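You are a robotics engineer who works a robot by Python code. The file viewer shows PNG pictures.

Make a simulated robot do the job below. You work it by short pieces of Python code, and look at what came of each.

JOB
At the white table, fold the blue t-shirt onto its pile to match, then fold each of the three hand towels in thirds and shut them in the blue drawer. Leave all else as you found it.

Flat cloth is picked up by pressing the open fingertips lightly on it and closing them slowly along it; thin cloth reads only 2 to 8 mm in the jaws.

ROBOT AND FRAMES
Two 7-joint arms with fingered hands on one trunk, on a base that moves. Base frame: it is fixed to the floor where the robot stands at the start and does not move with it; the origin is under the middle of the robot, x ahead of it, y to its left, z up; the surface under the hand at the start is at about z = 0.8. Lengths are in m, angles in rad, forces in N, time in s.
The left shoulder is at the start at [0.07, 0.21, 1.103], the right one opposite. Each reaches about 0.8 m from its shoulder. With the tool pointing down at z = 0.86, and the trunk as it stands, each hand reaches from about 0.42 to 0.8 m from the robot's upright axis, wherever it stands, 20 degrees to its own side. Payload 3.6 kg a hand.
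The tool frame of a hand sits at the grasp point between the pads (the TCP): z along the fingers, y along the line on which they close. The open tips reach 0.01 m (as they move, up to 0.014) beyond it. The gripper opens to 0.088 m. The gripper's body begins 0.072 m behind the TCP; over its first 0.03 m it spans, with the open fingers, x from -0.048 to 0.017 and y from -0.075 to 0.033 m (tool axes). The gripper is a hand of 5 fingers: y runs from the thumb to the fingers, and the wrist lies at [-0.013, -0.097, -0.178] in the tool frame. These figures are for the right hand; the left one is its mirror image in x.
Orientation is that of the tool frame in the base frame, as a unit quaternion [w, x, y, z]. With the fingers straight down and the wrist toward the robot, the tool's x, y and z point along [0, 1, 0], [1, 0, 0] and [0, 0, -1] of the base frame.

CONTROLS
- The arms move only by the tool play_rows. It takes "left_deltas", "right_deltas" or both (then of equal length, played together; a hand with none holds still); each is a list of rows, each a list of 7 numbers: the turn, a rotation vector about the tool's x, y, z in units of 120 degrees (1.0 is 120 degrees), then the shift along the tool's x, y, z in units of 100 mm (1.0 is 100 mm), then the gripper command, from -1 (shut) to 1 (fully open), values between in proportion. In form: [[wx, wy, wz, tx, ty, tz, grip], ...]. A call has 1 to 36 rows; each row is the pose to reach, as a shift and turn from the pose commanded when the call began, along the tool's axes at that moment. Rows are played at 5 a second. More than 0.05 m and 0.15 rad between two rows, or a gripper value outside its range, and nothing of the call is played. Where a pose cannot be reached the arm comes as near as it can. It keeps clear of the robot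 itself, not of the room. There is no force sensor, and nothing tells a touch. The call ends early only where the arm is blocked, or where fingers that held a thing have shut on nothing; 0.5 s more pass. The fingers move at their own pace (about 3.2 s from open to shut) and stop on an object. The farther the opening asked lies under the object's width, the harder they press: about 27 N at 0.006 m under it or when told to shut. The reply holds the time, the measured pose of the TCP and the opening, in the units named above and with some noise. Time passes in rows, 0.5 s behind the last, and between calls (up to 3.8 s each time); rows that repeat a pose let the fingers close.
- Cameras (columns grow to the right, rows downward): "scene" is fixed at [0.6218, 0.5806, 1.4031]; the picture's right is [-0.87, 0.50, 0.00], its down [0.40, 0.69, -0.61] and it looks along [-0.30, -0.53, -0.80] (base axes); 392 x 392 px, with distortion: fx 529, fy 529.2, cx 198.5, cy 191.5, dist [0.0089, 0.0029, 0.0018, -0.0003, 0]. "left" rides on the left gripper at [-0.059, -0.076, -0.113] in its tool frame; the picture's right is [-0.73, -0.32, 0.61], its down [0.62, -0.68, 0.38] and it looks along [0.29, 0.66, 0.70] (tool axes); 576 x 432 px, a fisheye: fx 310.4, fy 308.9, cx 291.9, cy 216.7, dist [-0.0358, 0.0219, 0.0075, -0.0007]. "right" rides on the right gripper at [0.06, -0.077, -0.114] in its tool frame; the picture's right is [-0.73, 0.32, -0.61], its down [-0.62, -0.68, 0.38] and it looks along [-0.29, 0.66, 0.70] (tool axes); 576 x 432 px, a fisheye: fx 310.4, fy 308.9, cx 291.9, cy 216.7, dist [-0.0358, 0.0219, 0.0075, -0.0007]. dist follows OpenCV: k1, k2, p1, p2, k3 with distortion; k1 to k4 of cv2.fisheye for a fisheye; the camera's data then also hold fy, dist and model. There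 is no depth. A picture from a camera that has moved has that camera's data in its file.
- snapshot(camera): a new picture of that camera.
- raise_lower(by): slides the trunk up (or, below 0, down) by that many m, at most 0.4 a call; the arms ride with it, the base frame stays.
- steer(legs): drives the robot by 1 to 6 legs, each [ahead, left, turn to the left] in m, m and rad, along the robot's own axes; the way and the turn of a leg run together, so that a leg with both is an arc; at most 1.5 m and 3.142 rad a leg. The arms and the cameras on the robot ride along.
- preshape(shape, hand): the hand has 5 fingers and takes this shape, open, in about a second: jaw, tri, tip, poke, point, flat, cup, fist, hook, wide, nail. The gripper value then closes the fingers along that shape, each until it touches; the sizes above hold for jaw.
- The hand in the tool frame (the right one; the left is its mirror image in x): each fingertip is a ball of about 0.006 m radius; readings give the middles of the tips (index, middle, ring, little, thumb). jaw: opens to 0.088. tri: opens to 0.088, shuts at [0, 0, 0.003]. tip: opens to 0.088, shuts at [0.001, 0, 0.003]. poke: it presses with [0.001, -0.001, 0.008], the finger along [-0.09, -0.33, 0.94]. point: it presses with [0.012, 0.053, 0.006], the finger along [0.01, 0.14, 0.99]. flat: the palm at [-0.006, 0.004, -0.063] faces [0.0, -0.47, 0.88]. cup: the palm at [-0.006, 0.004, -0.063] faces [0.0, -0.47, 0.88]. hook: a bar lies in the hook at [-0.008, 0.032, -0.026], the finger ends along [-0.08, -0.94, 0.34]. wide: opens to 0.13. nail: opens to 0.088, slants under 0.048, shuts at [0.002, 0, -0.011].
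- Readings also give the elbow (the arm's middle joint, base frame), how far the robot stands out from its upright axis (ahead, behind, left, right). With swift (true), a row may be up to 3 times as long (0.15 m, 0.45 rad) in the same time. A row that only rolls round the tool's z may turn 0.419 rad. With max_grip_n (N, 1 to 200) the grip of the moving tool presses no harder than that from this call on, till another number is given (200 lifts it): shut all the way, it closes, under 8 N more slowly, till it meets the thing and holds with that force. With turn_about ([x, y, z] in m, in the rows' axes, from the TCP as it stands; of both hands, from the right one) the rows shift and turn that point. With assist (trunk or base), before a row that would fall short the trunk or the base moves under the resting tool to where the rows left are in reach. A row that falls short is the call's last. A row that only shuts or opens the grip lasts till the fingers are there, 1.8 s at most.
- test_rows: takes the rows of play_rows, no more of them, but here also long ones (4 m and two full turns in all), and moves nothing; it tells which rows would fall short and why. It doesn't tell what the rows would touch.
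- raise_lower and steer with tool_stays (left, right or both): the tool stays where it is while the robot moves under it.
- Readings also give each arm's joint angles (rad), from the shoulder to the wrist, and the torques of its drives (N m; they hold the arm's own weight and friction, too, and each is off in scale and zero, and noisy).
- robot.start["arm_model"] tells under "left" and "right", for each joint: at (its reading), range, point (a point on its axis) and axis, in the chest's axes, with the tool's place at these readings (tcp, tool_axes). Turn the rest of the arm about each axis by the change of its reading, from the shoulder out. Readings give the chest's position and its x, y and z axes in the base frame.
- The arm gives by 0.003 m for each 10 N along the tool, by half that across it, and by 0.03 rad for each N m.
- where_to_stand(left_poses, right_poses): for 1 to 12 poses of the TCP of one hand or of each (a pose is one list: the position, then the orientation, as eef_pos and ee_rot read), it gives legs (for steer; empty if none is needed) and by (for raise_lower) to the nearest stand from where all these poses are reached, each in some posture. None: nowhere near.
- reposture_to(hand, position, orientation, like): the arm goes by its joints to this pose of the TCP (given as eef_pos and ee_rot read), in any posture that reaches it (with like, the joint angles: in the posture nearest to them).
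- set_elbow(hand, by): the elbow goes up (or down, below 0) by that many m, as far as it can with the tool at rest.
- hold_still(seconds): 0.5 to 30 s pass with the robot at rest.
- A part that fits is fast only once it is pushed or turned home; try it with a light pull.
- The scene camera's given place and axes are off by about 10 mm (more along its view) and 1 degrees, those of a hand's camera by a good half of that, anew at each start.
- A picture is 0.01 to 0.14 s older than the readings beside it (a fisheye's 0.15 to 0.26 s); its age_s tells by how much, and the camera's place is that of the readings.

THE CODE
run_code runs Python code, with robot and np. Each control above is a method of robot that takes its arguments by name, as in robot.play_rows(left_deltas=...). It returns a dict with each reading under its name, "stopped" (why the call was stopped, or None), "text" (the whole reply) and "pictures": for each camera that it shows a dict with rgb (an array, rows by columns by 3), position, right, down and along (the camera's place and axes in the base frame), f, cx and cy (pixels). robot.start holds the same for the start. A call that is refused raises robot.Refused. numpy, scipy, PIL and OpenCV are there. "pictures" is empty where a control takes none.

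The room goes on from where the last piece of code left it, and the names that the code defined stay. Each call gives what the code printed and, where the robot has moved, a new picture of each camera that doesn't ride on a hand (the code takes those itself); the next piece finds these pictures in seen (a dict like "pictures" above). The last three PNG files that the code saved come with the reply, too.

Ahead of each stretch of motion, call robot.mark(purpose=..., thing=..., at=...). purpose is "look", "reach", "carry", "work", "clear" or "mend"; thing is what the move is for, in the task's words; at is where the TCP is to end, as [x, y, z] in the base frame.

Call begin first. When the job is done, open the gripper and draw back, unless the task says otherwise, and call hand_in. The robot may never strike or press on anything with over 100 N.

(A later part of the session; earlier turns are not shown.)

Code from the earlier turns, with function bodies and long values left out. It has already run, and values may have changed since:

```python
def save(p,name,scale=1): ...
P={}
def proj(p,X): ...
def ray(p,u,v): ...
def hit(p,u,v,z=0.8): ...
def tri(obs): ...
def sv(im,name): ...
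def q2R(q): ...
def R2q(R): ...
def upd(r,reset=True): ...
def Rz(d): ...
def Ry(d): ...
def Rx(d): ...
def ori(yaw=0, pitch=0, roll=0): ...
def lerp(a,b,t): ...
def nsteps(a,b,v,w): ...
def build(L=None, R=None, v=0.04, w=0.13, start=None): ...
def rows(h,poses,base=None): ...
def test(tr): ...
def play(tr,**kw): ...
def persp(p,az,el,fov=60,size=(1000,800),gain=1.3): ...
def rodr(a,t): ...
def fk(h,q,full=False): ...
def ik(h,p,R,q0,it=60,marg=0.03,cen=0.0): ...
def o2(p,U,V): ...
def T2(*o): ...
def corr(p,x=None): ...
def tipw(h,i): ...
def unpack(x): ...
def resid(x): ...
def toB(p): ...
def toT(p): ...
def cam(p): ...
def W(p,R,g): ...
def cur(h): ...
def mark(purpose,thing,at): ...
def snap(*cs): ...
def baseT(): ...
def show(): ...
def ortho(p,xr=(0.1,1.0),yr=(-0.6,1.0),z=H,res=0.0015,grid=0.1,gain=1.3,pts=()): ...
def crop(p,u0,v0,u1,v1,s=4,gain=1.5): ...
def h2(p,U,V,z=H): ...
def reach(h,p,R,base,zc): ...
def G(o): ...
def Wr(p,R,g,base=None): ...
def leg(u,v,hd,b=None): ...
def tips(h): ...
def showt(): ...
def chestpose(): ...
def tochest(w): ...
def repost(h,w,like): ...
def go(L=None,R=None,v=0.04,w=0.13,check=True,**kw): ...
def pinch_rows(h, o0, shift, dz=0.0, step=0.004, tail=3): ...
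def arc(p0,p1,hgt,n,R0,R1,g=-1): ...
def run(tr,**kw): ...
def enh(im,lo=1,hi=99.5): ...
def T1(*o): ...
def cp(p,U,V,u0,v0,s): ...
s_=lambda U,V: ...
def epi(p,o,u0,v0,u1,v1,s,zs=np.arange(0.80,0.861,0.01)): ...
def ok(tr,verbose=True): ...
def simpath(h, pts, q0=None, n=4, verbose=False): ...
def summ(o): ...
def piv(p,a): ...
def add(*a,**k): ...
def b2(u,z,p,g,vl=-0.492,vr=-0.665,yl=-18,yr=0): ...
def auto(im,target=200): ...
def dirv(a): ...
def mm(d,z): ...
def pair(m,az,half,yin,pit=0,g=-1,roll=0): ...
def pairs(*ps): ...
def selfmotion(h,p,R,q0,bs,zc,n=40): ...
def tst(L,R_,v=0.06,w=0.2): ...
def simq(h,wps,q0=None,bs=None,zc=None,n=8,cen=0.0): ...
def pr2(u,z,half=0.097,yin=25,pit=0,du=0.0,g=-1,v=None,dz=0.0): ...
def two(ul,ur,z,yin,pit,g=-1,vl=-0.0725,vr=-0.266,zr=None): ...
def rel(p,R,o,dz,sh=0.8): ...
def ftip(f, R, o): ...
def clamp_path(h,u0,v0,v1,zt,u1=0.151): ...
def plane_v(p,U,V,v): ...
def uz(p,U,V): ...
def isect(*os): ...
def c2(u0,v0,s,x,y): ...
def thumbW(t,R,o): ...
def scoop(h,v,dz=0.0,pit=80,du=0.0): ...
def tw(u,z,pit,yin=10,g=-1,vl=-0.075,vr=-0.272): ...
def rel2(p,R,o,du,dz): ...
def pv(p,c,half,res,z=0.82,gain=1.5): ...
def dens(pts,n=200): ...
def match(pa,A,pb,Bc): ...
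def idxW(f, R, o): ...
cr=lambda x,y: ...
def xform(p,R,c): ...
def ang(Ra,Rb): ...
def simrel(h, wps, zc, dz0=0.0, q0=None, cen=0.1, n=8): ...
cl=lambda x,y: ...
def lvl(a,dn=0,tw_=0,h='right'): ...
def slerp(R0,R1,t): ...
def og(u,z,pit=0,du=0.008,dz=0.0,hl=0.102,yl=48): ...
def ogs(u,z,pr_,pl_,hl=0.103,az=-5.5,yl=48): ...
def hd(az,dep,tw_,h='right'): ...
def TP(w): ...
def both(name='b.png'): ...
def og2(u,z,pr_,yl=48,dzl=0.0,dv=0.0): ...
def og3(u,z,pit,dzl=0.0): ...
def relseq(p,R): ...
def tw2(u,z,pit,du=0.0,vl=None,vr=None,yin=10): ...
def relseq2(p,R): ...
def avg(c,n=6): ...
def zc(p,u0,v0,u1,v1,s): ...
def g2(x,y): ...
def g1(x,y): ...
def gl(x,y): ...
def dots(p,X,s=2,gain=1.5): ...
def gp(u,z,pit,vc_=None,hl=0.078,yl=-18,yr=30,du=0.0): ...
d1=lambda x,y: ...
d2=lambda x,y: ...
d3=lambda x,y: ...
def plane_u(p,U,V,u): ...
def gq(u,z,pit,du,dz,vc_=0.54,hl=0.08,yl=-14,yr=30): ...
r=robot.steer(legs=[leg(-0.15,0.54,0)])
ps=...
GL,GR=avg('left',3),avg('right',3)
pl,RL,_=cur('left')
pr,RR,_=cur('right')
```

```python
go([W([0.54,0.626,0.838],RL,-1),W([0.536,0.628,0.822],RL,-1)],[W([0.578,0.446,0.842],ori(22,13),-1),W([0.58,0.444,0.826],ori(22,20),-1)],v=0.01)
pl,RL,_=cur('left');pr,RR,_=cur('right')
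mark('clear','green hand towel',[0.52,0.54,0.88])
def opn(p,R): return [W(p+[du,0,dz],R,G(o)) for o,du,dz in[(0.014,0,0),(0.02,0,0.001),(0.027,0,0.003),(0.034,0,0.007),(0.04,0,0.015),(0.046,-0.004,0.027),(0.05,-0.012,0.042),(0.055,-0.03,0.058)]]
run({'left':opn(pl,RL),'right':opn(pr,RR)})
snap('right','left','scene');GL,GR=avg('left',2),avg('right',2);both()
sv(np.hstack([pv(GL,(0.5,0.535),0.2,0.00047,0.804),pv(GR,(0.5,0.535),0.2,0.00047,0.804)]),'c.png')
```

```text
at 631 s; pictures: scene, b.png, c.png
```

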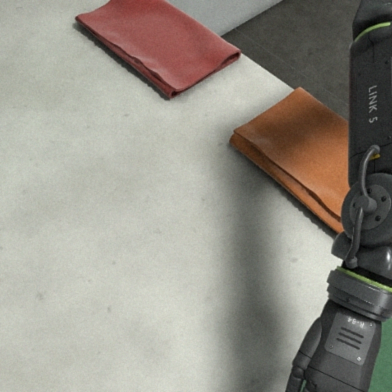

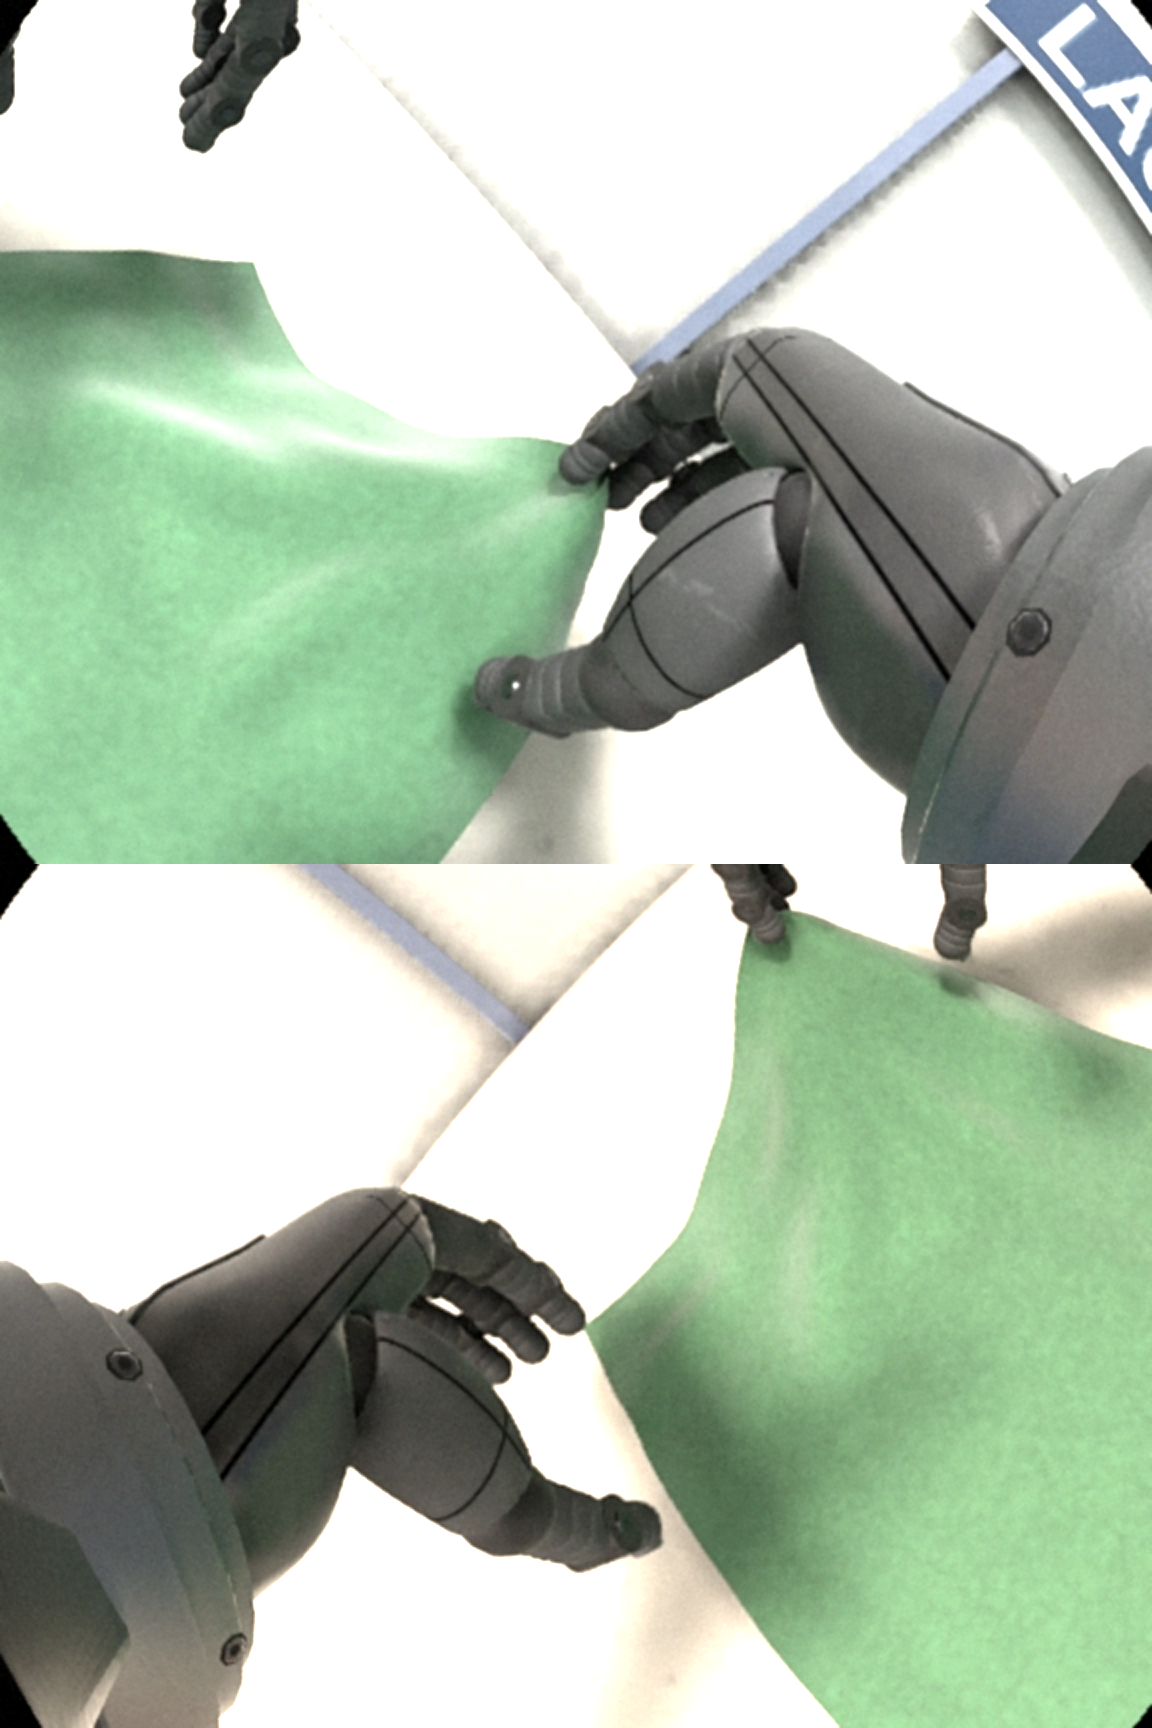

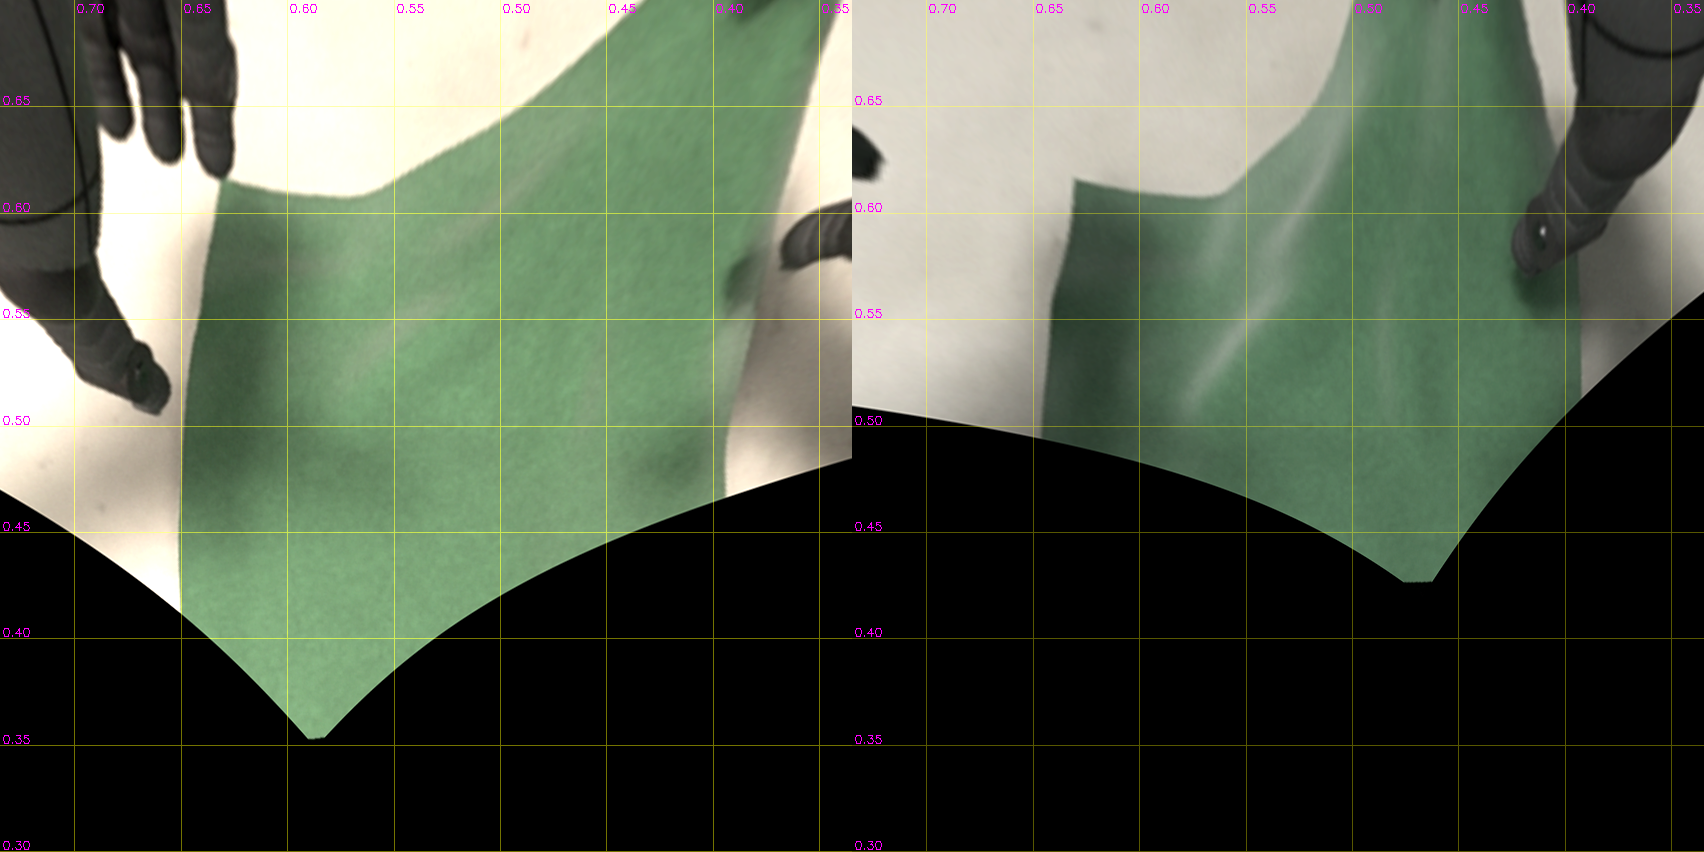

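```python
mark('mend','green hand towel: free the right corner',[0.562,0.42,0.84])
go(None,[W([0.562,0.422,0.842],ori(22,20),G(0.06))],v=0.015)
r=robot.preshape(shape='tip',hand='right');upd(r,True);print(r['text'][:600]);print(tips('right').round(3))
snap('right','left');GL,GR=avg('left',2),avg('right',2);both()
sv(np.hstack([pv(GL,(0.5,0.535),0.2,0.00047,0.804),pv(GR,(0.5,0.535),0.2,0.00047,0.804)]),'c.png')
```

```text
time: 633.6
left_eef_pos: [0.3661, 0.7178, 0.8816]
left_ee_rot: [0.032, 0.719, 0.693, 0.032]
left_opening: 0.0548
left_shape: jaw
left_fingertips: [[-0.005, 0.0332, 0.0033], [0.0091, 0.0342, 0.0026], [0.0232, 0.0336, 0.0011], [0.036, 0.035, -0.0107], [0.0001, -0.0344, 0.0035]]
left_joint angles: [1.524, 0.414, -2.047, 1.314, 0.862, -0.607, 1.208]
left_joint torques: [15.54, -0.65, 5.63, -0.38, -0.21, 0.17, 0.0]
left_elbow: [0.032, 0.874, 1.187]
right_eef_pos: [0.4635, 0.5276, 0.8427]
right_ee_rot: [0.082, 0.463, 0.869, 0.153]
right_opening: 0.0812
right_shape: tip
right_fingertips: [[-0.0001, 
[[0.605 0.439 0.858]
 [0.55  0.41  0.875]
 [0.551 0.395 0.88 ]
 [0.551 0.385 0.885]
 [0.518 0.404 0.824]]
at 634 s; pictures: scene, b.png, c.png
```

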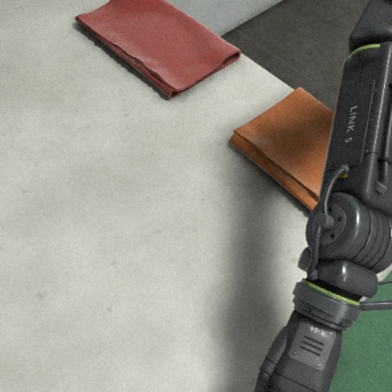

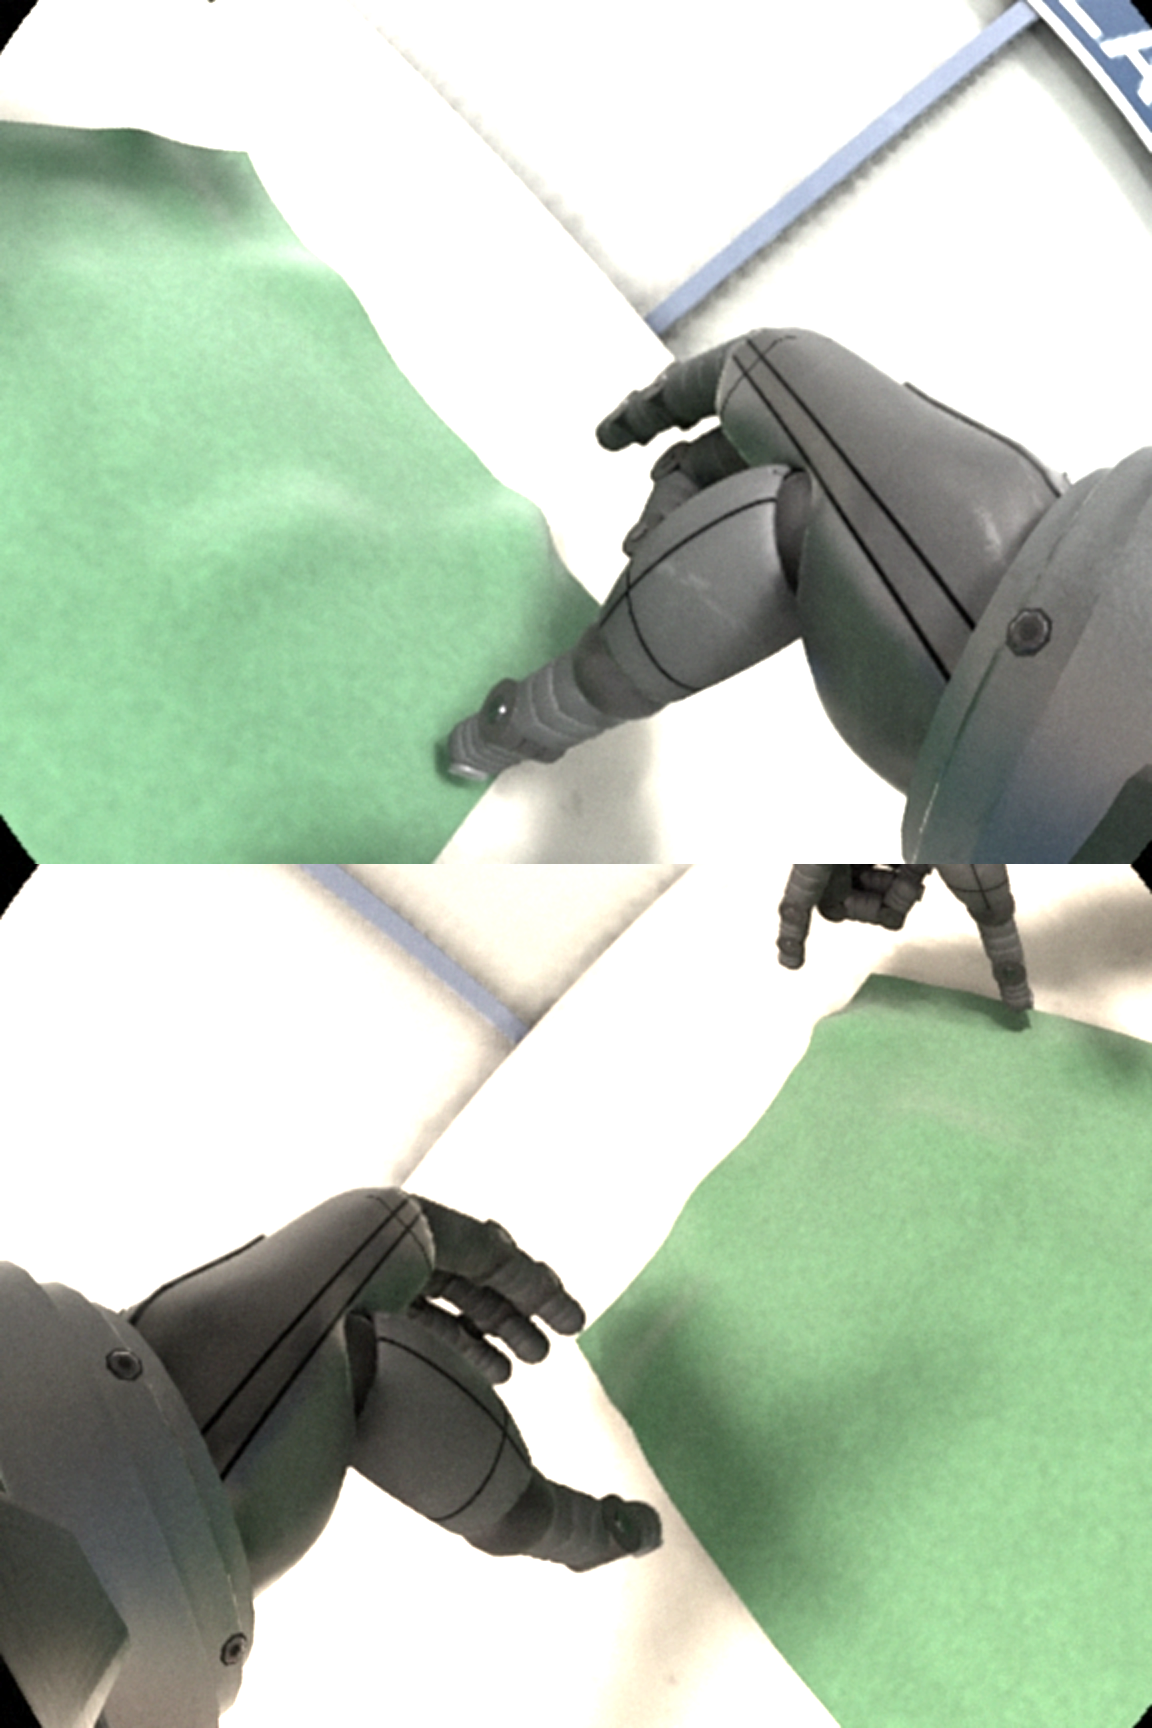

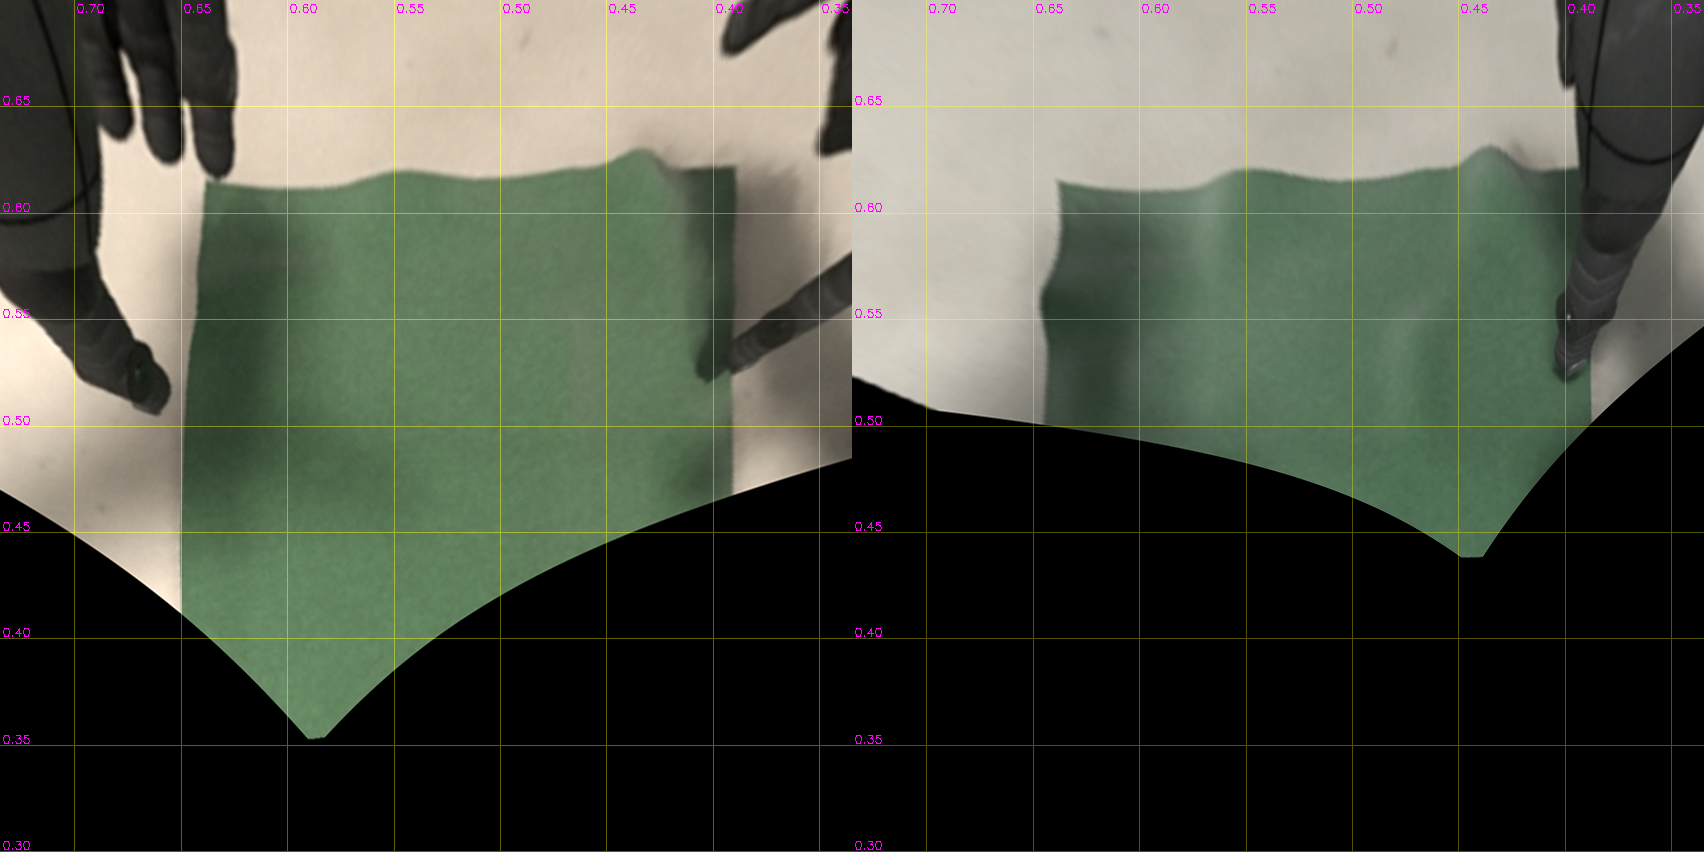

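```python
mark('reach','green hand towel: near end',[0.095,0.52,0.885])
b=baseT()
Ls=[W([0.46,0.63,0.89],ori(-25,12),G(0.065)),W([0.36,0.635,0.888],ori(-28,28),G(0.072)),W([b[0]+0.43,b[1]+0.10,0.885],ori(-12,35),G(0.075))]
Rs=[W([0.53,0.425,0.885],ori(24,22),G(0.08)),W([0.38,0.435,0.888],ori(26,30),G(0.078)),W([b[0]+0.43,b[1]-0.10,0.885],ori(12,35),G(0.075))]
go(Ls,Rs,v=0.04,w=0.13)
r=robot.preshape(shape='jaw',hand='right');upd(r,True)
r=robot.steer(legs=[leg(-0.335,0.522,0)]);upd(r,True);print(baseT(),r['stopped'])
snap('right','left');GL,GR=avg('left',2),avg('right',2);both();show()
sv(np.hstack([auto(ortho(GL,(0.08,0.45),(0.33,0.71),0.803,0.0005,0.05,1.0)),auto(ortho(GR,(0.08,0.45),(0.33,0.71),0.803,0.0005,0.05,1.0))]),'c.png')
```

```text
(np.float64(-0.3270778799575637), np.float64(0.5224263684410135), np.float64(-0.11166097933120689)) None
t 640.1 stopped None baseT [-0.327  0.522 -0.112] chest z 1.2132
left [0.0994 0.6227 0.8828] cmd [0.0994 0.6227 0.8828] angerr 0.000 open 0.0754 q [0.799, 0.883, -1.737, 2.269, -0.62, -1.272, 1.705] elbow [-0.11  0.95  1.06]
right [0.0986 0.4229 0.8835] cmd [0.0986 0.4229 0.8835] angerr 0.000 open 0.0879 q [0.23, 0.827, -1.107, 2.271, -0.648, -1.038, 1.363] elbow [-0.2  0.1  1. ]
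at 640 s; pictures: scene, b.png, c.png
```

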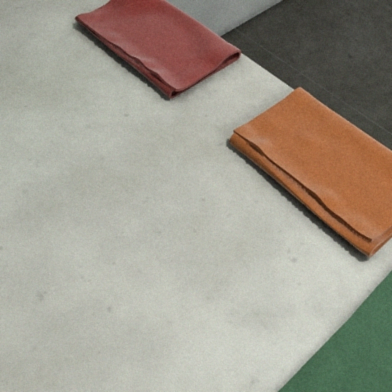

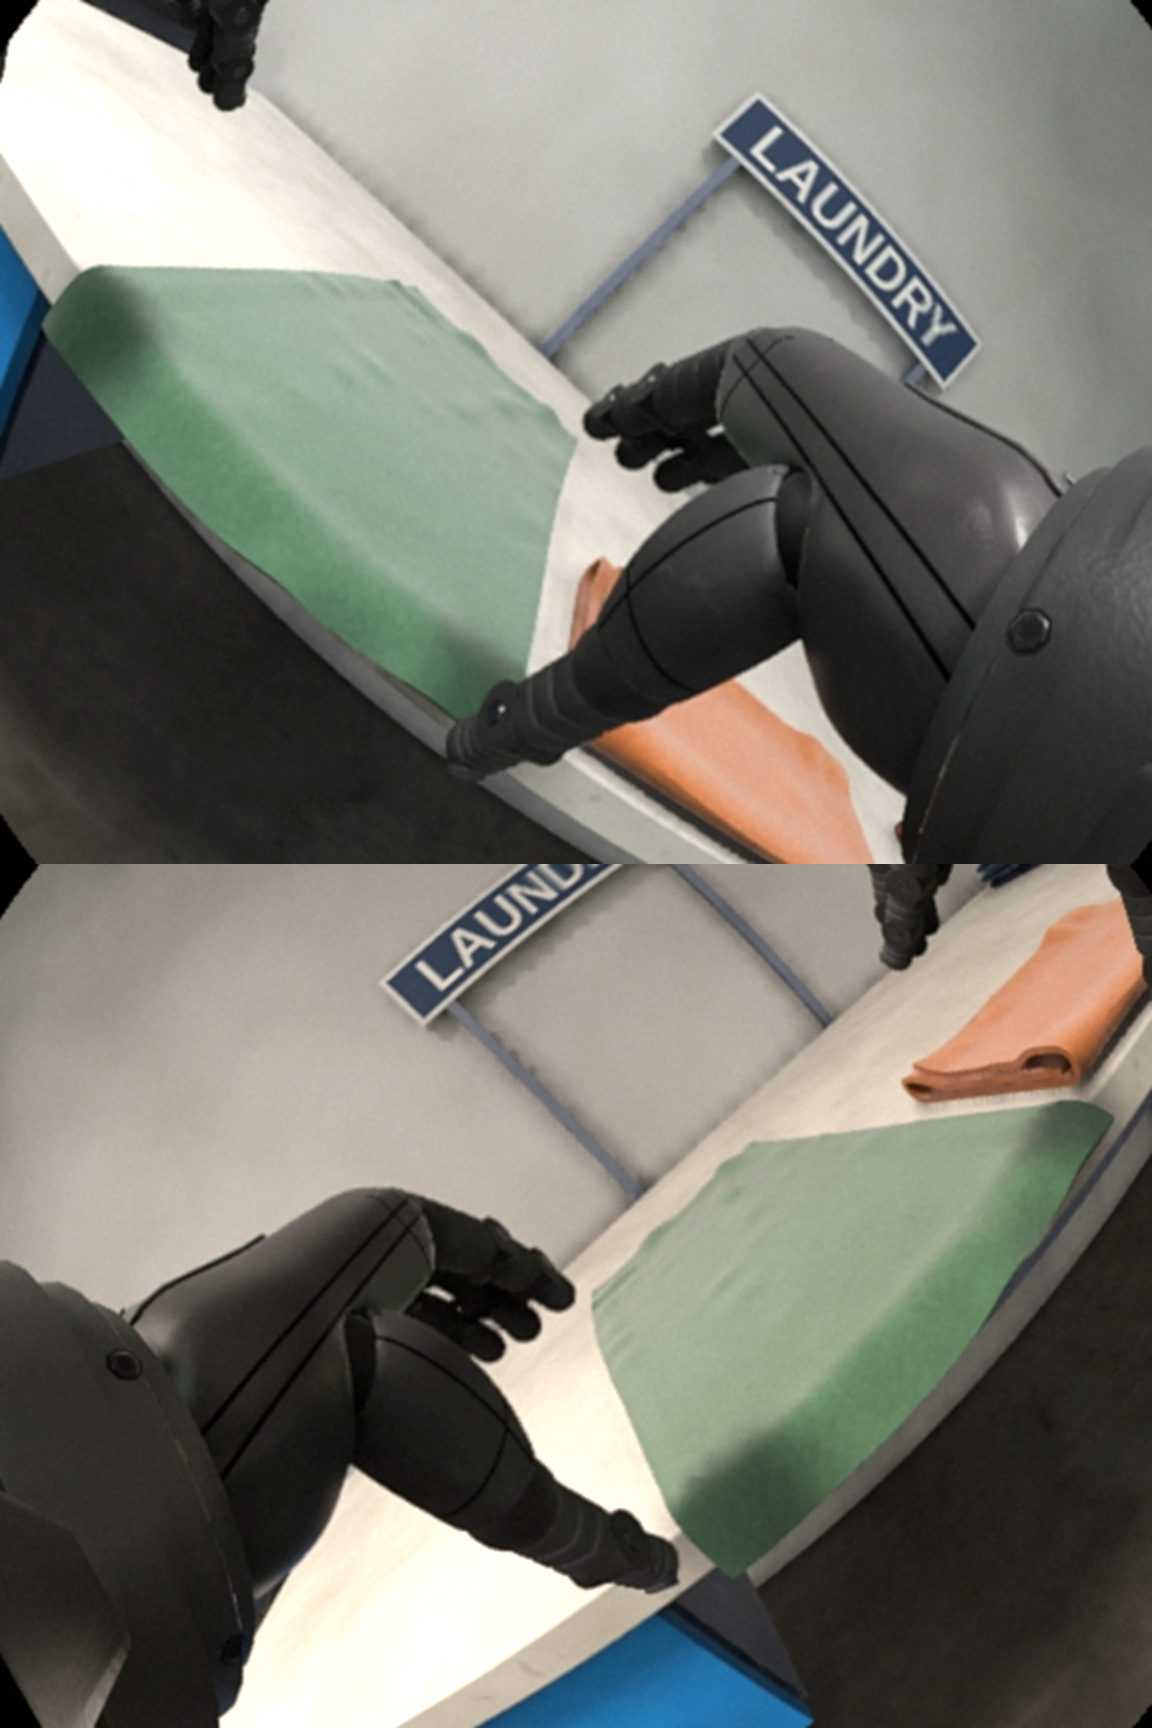

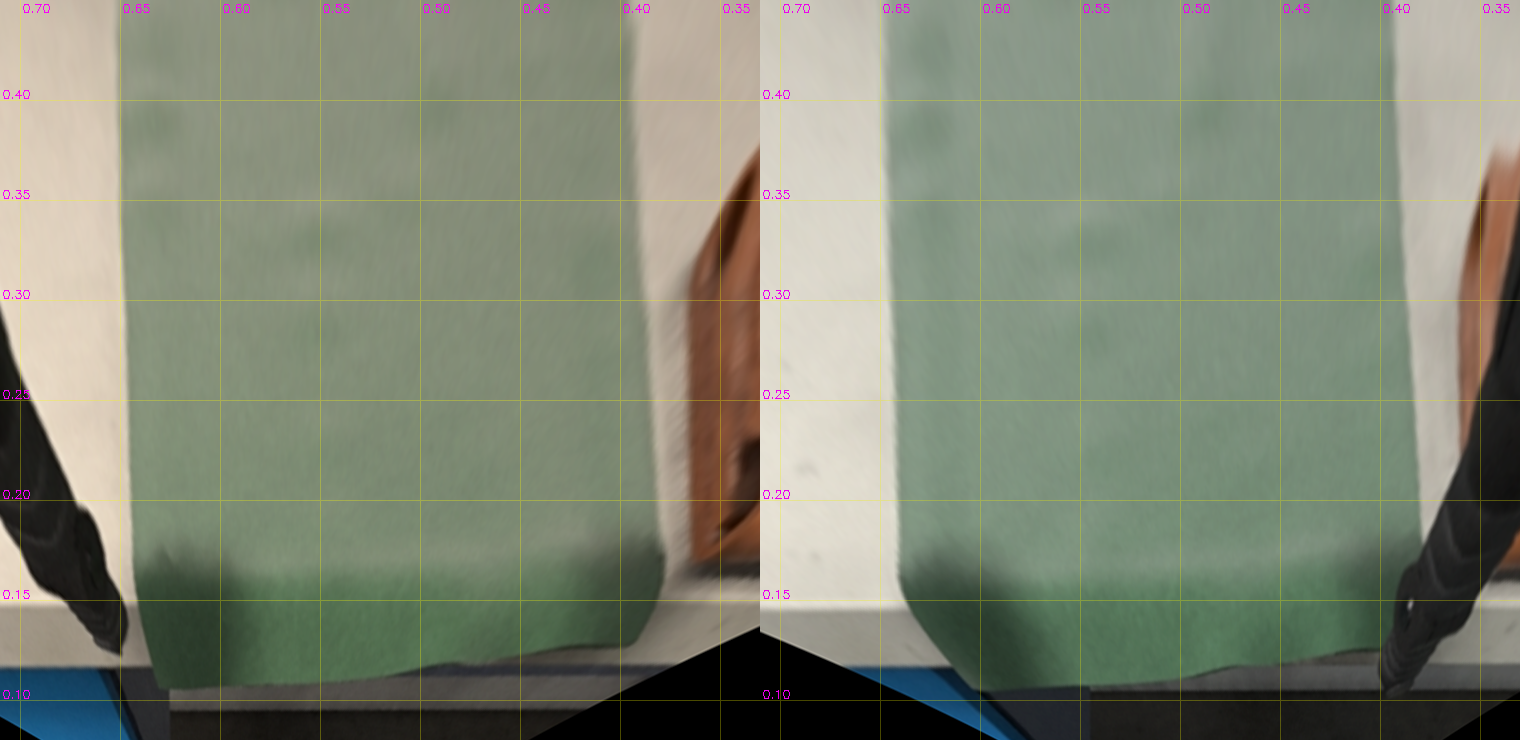

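```python
T2((GR,43,323),(GL,733,714));print(plane_v(GL,1112,254,0.381),plane_v(GR,43,323,0.64))
E_=match(GR,[(70,362),(125,440),(200,525),(290,597),(380,668),(440,712)],GL,[(733,714),(790,668),(860,607),(930,530),(990,445),(1040,365),(1085,295),(1112,254)])
print(h2(GL,1075,238,0.804),h2(GL,680,665,0.802))
```

```text
[0.1425 0.6408 0.7712] [0.0004 0.0004]
[0.1407 0.381  0.794 ] [0.1414 0.64   0.7716]
[0.06  0.542 0.846] 0.0
[0.106 0.544 0.804] 0.0006
[0.169 0.527 0.75 ] 0.0016
[0.272 0.485 0.669] 0.0
[-0.767  0.551  1.548] 0.0
[1.07  0.135 0.021] 0.0
[0.1584726  0.38163396 0.804     ] [0.15101512 0.64208825 0.802     ]
at 640 s; pictures: none, as the robot has not moved
```

```python
vl_,vr_=0.609,0.414
CL_=clamp_path('left',0.152,vl_,vl_,0.8068,u1=0.159);CR_=clamp_path('right',0.163,vr_,vr_,0.8068)
print(tst(CL_+scoop('left',vl_)[::4],CR_+scoop('right',vr_)[::4],0.03,0.14))
go(CL_[:2],CR_[:2],v=[0.025,0.01],max_grip_n=20,check=False);showt()
go(CL_[2:],CR_[2:],v=0.01,w=0.09);showt()
snap('left','right');snap('left','right')
both();show()
```

```text
(13, 'every row is in reach')
left tips z [0.8085 0.8096 0.8091 0.8188 0.7492] local z [0.0035, 0.0028, 0.0016, -0.0122, 0.0038] tq [6.99, 2.15, 3.25, 3.74, -0.32, -0.22, -0.03]
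right tips z [0.8086 0.8076 0.8102 0.8223 0.7495] local z [0.0026, 0.0043, 0.0008, -0.0147, 0.0018] tq [4.82, 3.65, 2.74, 3.72, -0.06, -0.15, -0.06]
left tips z [0.8096 0.8098 0.81   0.8153 0.7346] local z [0.0024, 0.0028, 0.0004, -0.0125, 0.0016] tq [5.76, 0.39, 2.76, 3.21, -0.29, -0.5, 0.02]
right tips z [0.8087 0.8088 0.8097 0.8105 0.734 ] local z [0.0029, 0.0028, -0.0007, -0.0104, 0.0033] tq [4.86, 1.27, 2.34, 2.95, -0.18, -0.25, -0.03]
t 645.1 stopped None baseT [-0.327  0.522 -0.112] chest z 1.2135
left [0.1407 0.611  0.7731] cmd [0.1431 0.6118 0.7712] angerr 0.005 open 0.0647 q [0.298, 0.452, -1.377, 1.248, -1.761, -1.278, 2.435] elbow [-0.17  0.84  0.94]
right [0.1339 0.4115 0.7721] cmd [0.1351 0.4112 0.7712] angerr 0.006 open 0.0667 q [0.197, 0.489, -1.222, 1.278, -1.887, -1.204, 2.487] elbow [-0.2   0.19  0.94]
at 645 s; pictures: scene, b.png
```

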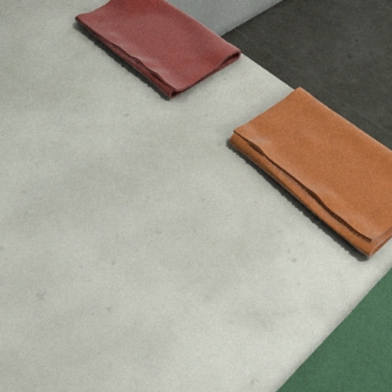

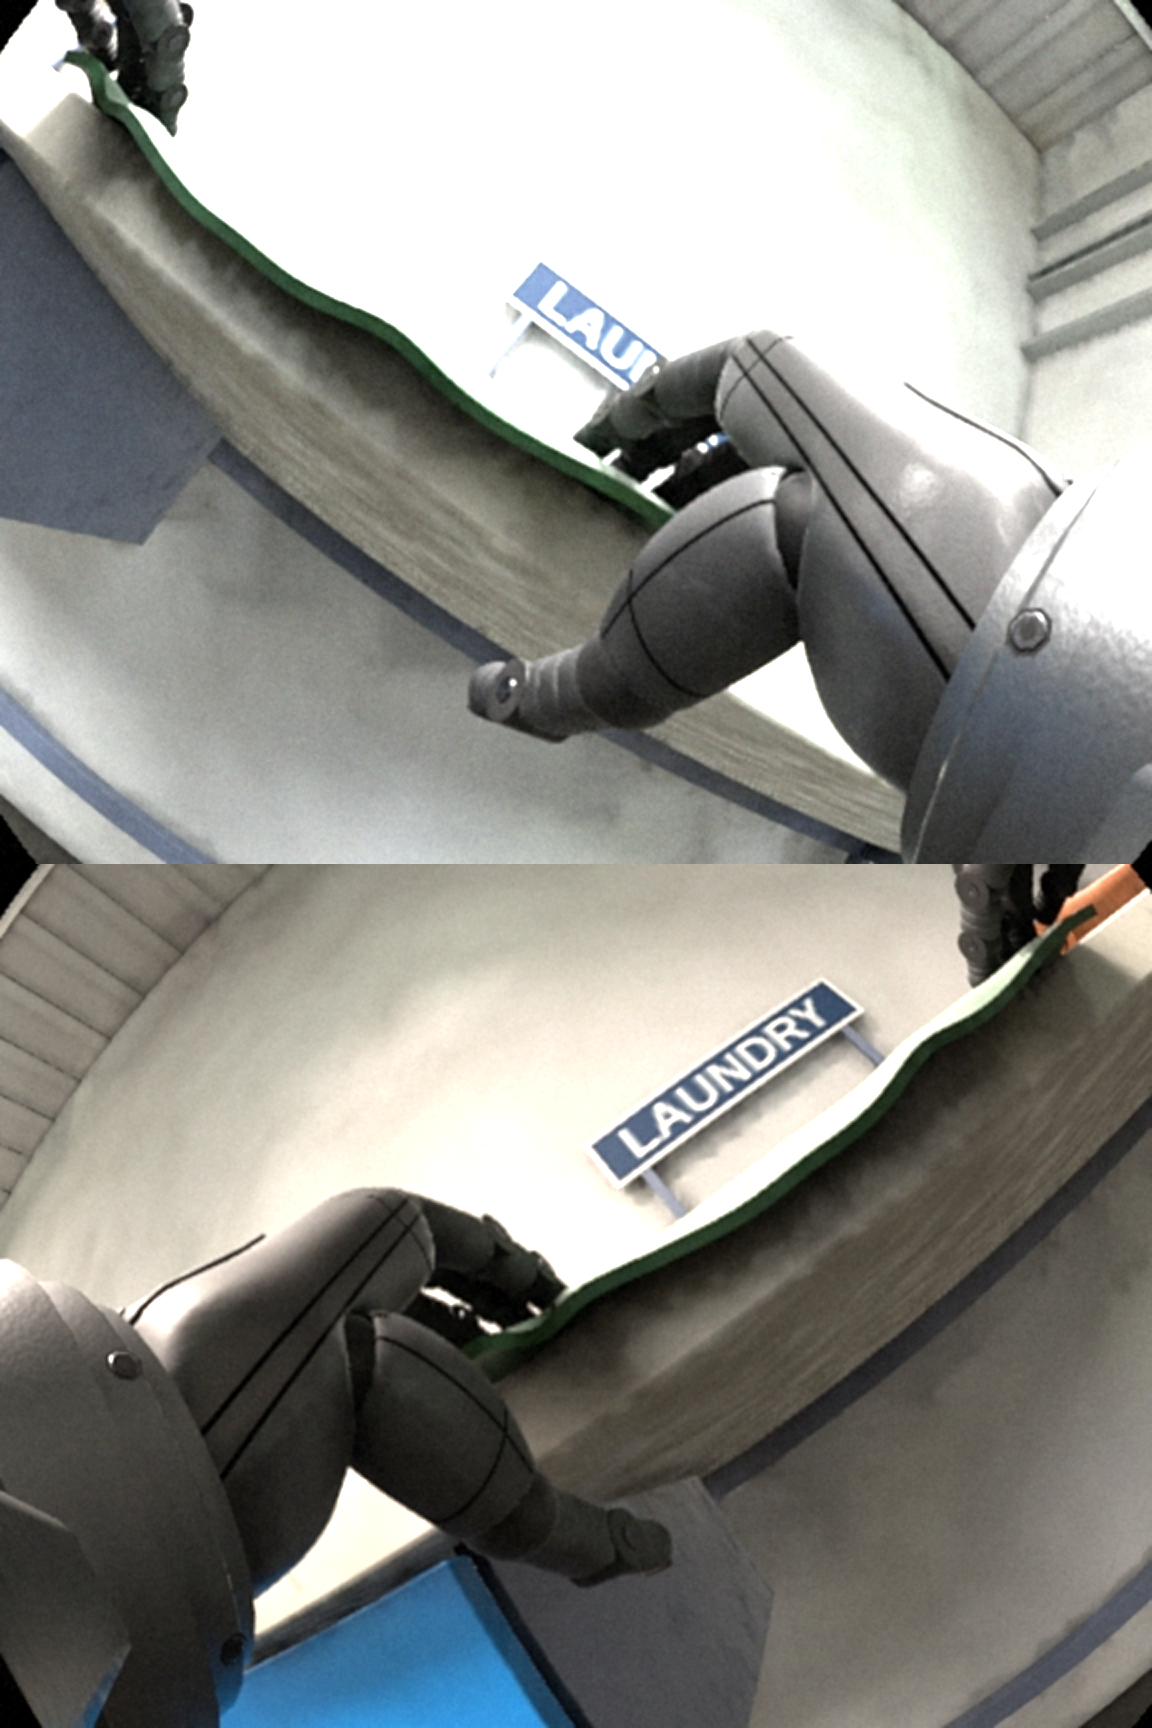

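```python
print(plane_v(P['right'],68,55,0.641),plane_v(P['left'],1096,45,0.381),plane_v(P['right'],140,140,0.603),plane_v(P['left'],975,150,0.42))
print(isect((P['right'],375,330),(P['left'],900,210)) if False else '')
run({'left':scoop('left',vl_),'right':scoop('right',vr_)});showt()
snap('left','right');snap('left','right')
both();show()
```

```text
[0.1326 0.641  0.7985] [0.1281 0.381  0.7971] [0.1548 0.603  0.799 ] [0.1748 0.42   0.8121]

left tips z [0.8139 0.8122 0.81   0.8136 0.8023] local z [0.0036, 0.0044, -0.0007, -0.0091, 0.0032] tq [5.57, 0.11, 2.06, 4.29, -0.3, -0.6, -0.01]
right tips z [0.8145 0.8125 0.8086 0.8129 0.8021] local z [0.0038, 0.0049, -0.0004, -0.0113, 0.004] tq [5.04, 1.99, 1.98, 3.44, -0.32, -0.58, 0.02]
t 648.7 stopped None baseT [-0.327  0.522 -0.112] chest z 1.2133
left [0.1291 0.6086 0.8113] cmd [0.1313 0.6093 0.8104] angerr 0.004 open 0.0 q [0.131, 0.407, -1.089, 1.283, -2.103, -1.253, 2.498] elbow [-0.21  0.83  0.93]
right [0.1299 0.4134 0.8105] cmd [0.1313 0.4137 0.8104] angerr 0.004 open 0.0 q [0.117, 0.456, -1.063, 1.299, -2.108, -1.244, 2.545] elbow [-0.21  0.2   0.93]
at 649 s; pictures: scene, b.png
```

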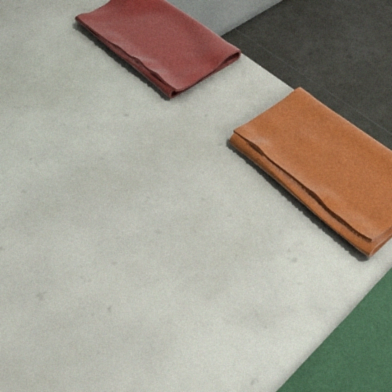

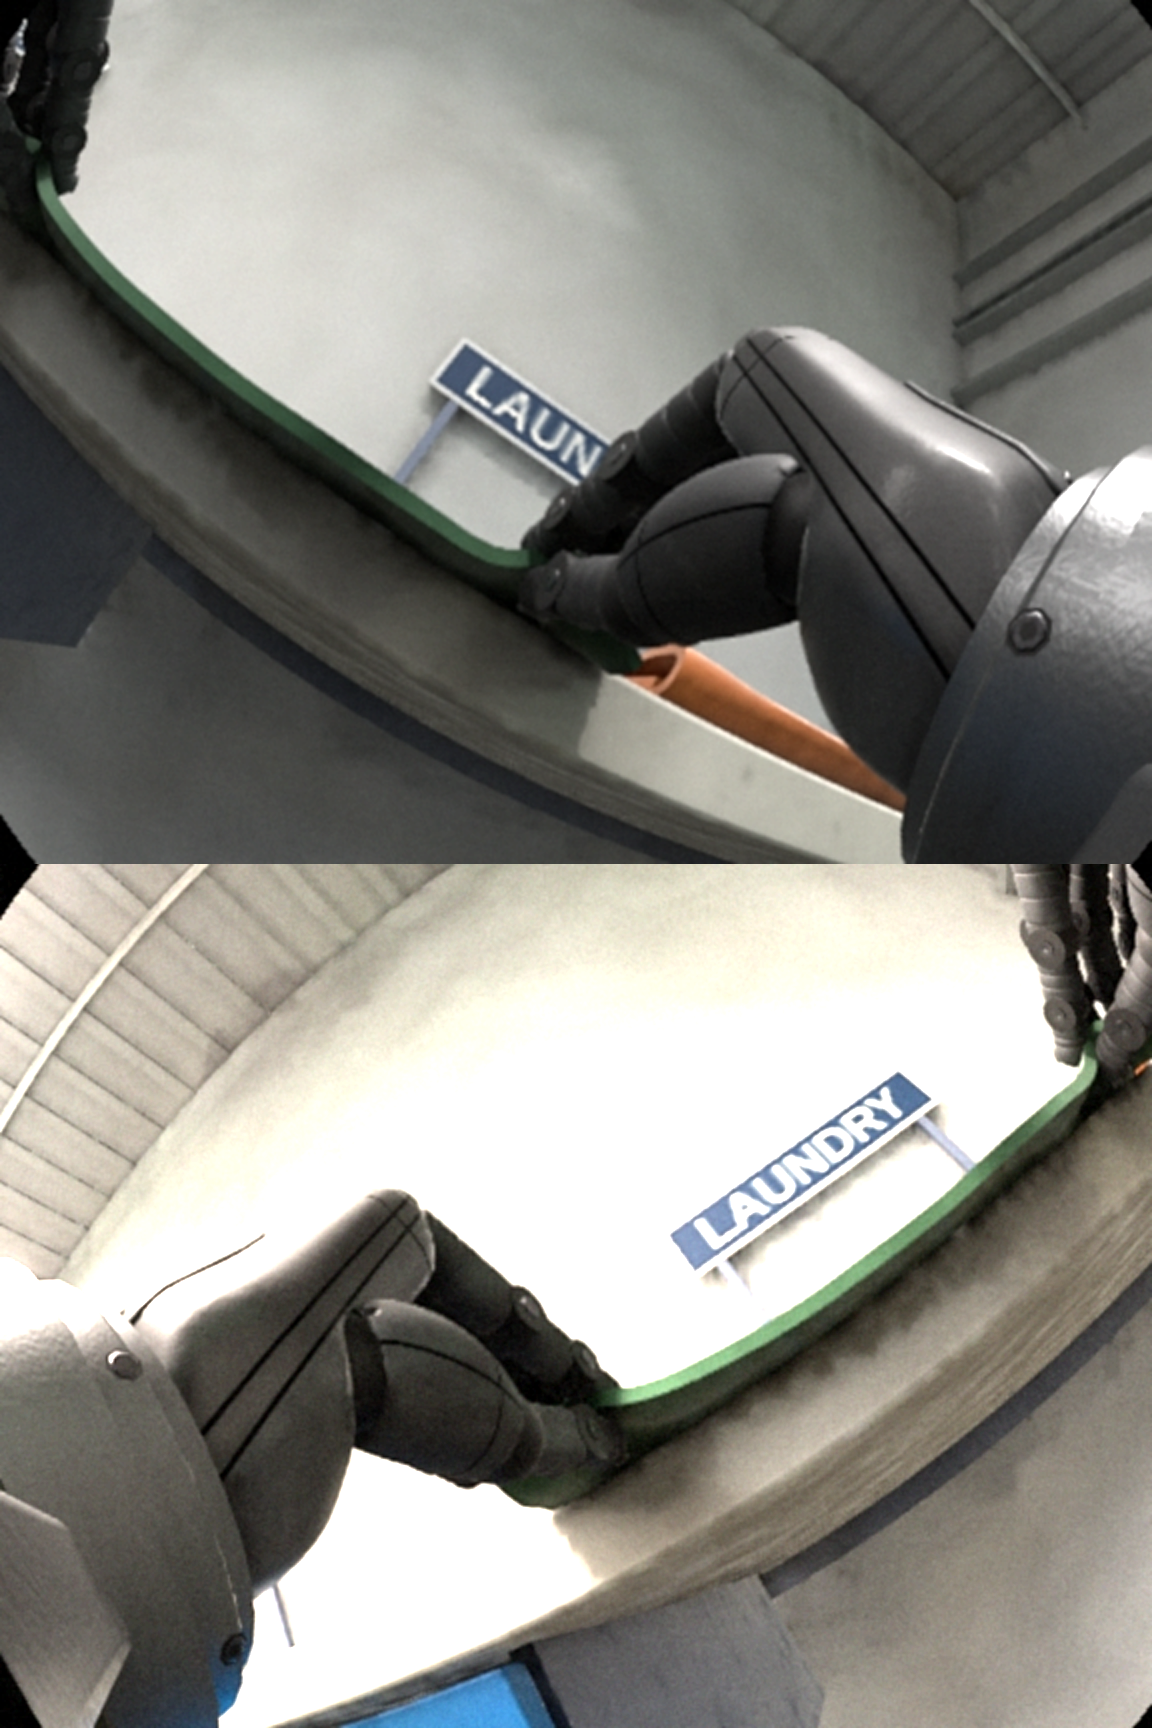

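```python
mark('work','green hand towel: fold the first third',[0.255,0.515,0.835])
go(*pairs(tw2(0.085,0.825,75,0,0.611,0.416),tw2(0.02,0.85,66,0,0.614,0.419),tw2(-0.008,0.868,62,0,0.615,0.42)),v=0.02,w=0.1)
snap('scene','left','right');snap('scene','left','right')
both();sv(ortho(P['scene'],(0.1,0.6),(0.1,0.5),0.803,0.0006,0.05,1.2),'c.png');show()
```

```text
t 651.6 stopped None baseT [-0.327  0.522 -0.112] chest z 1.2133
left [-0.0111  0.6144  0.8689] cmd [-0.008  0.615  0.868] angerr 0.003 open 0.0 q [-0.284, 0.707, -1.061, 2.061, -1.843, -1.079, 1.962] elbow [-0.32  0.91  0.97]
right [-0.0097  0.419   0.8685] cmd [-0.008  0.42   0.868] angerr 0.006 open 0.0 q [-0.3, 0.738, -1.033, 2.068, -1.845, -1.072, 1.998] elbow [-0.32  0.12  0.98]
at 652 s; pictures: scene, b.png, c.png
```

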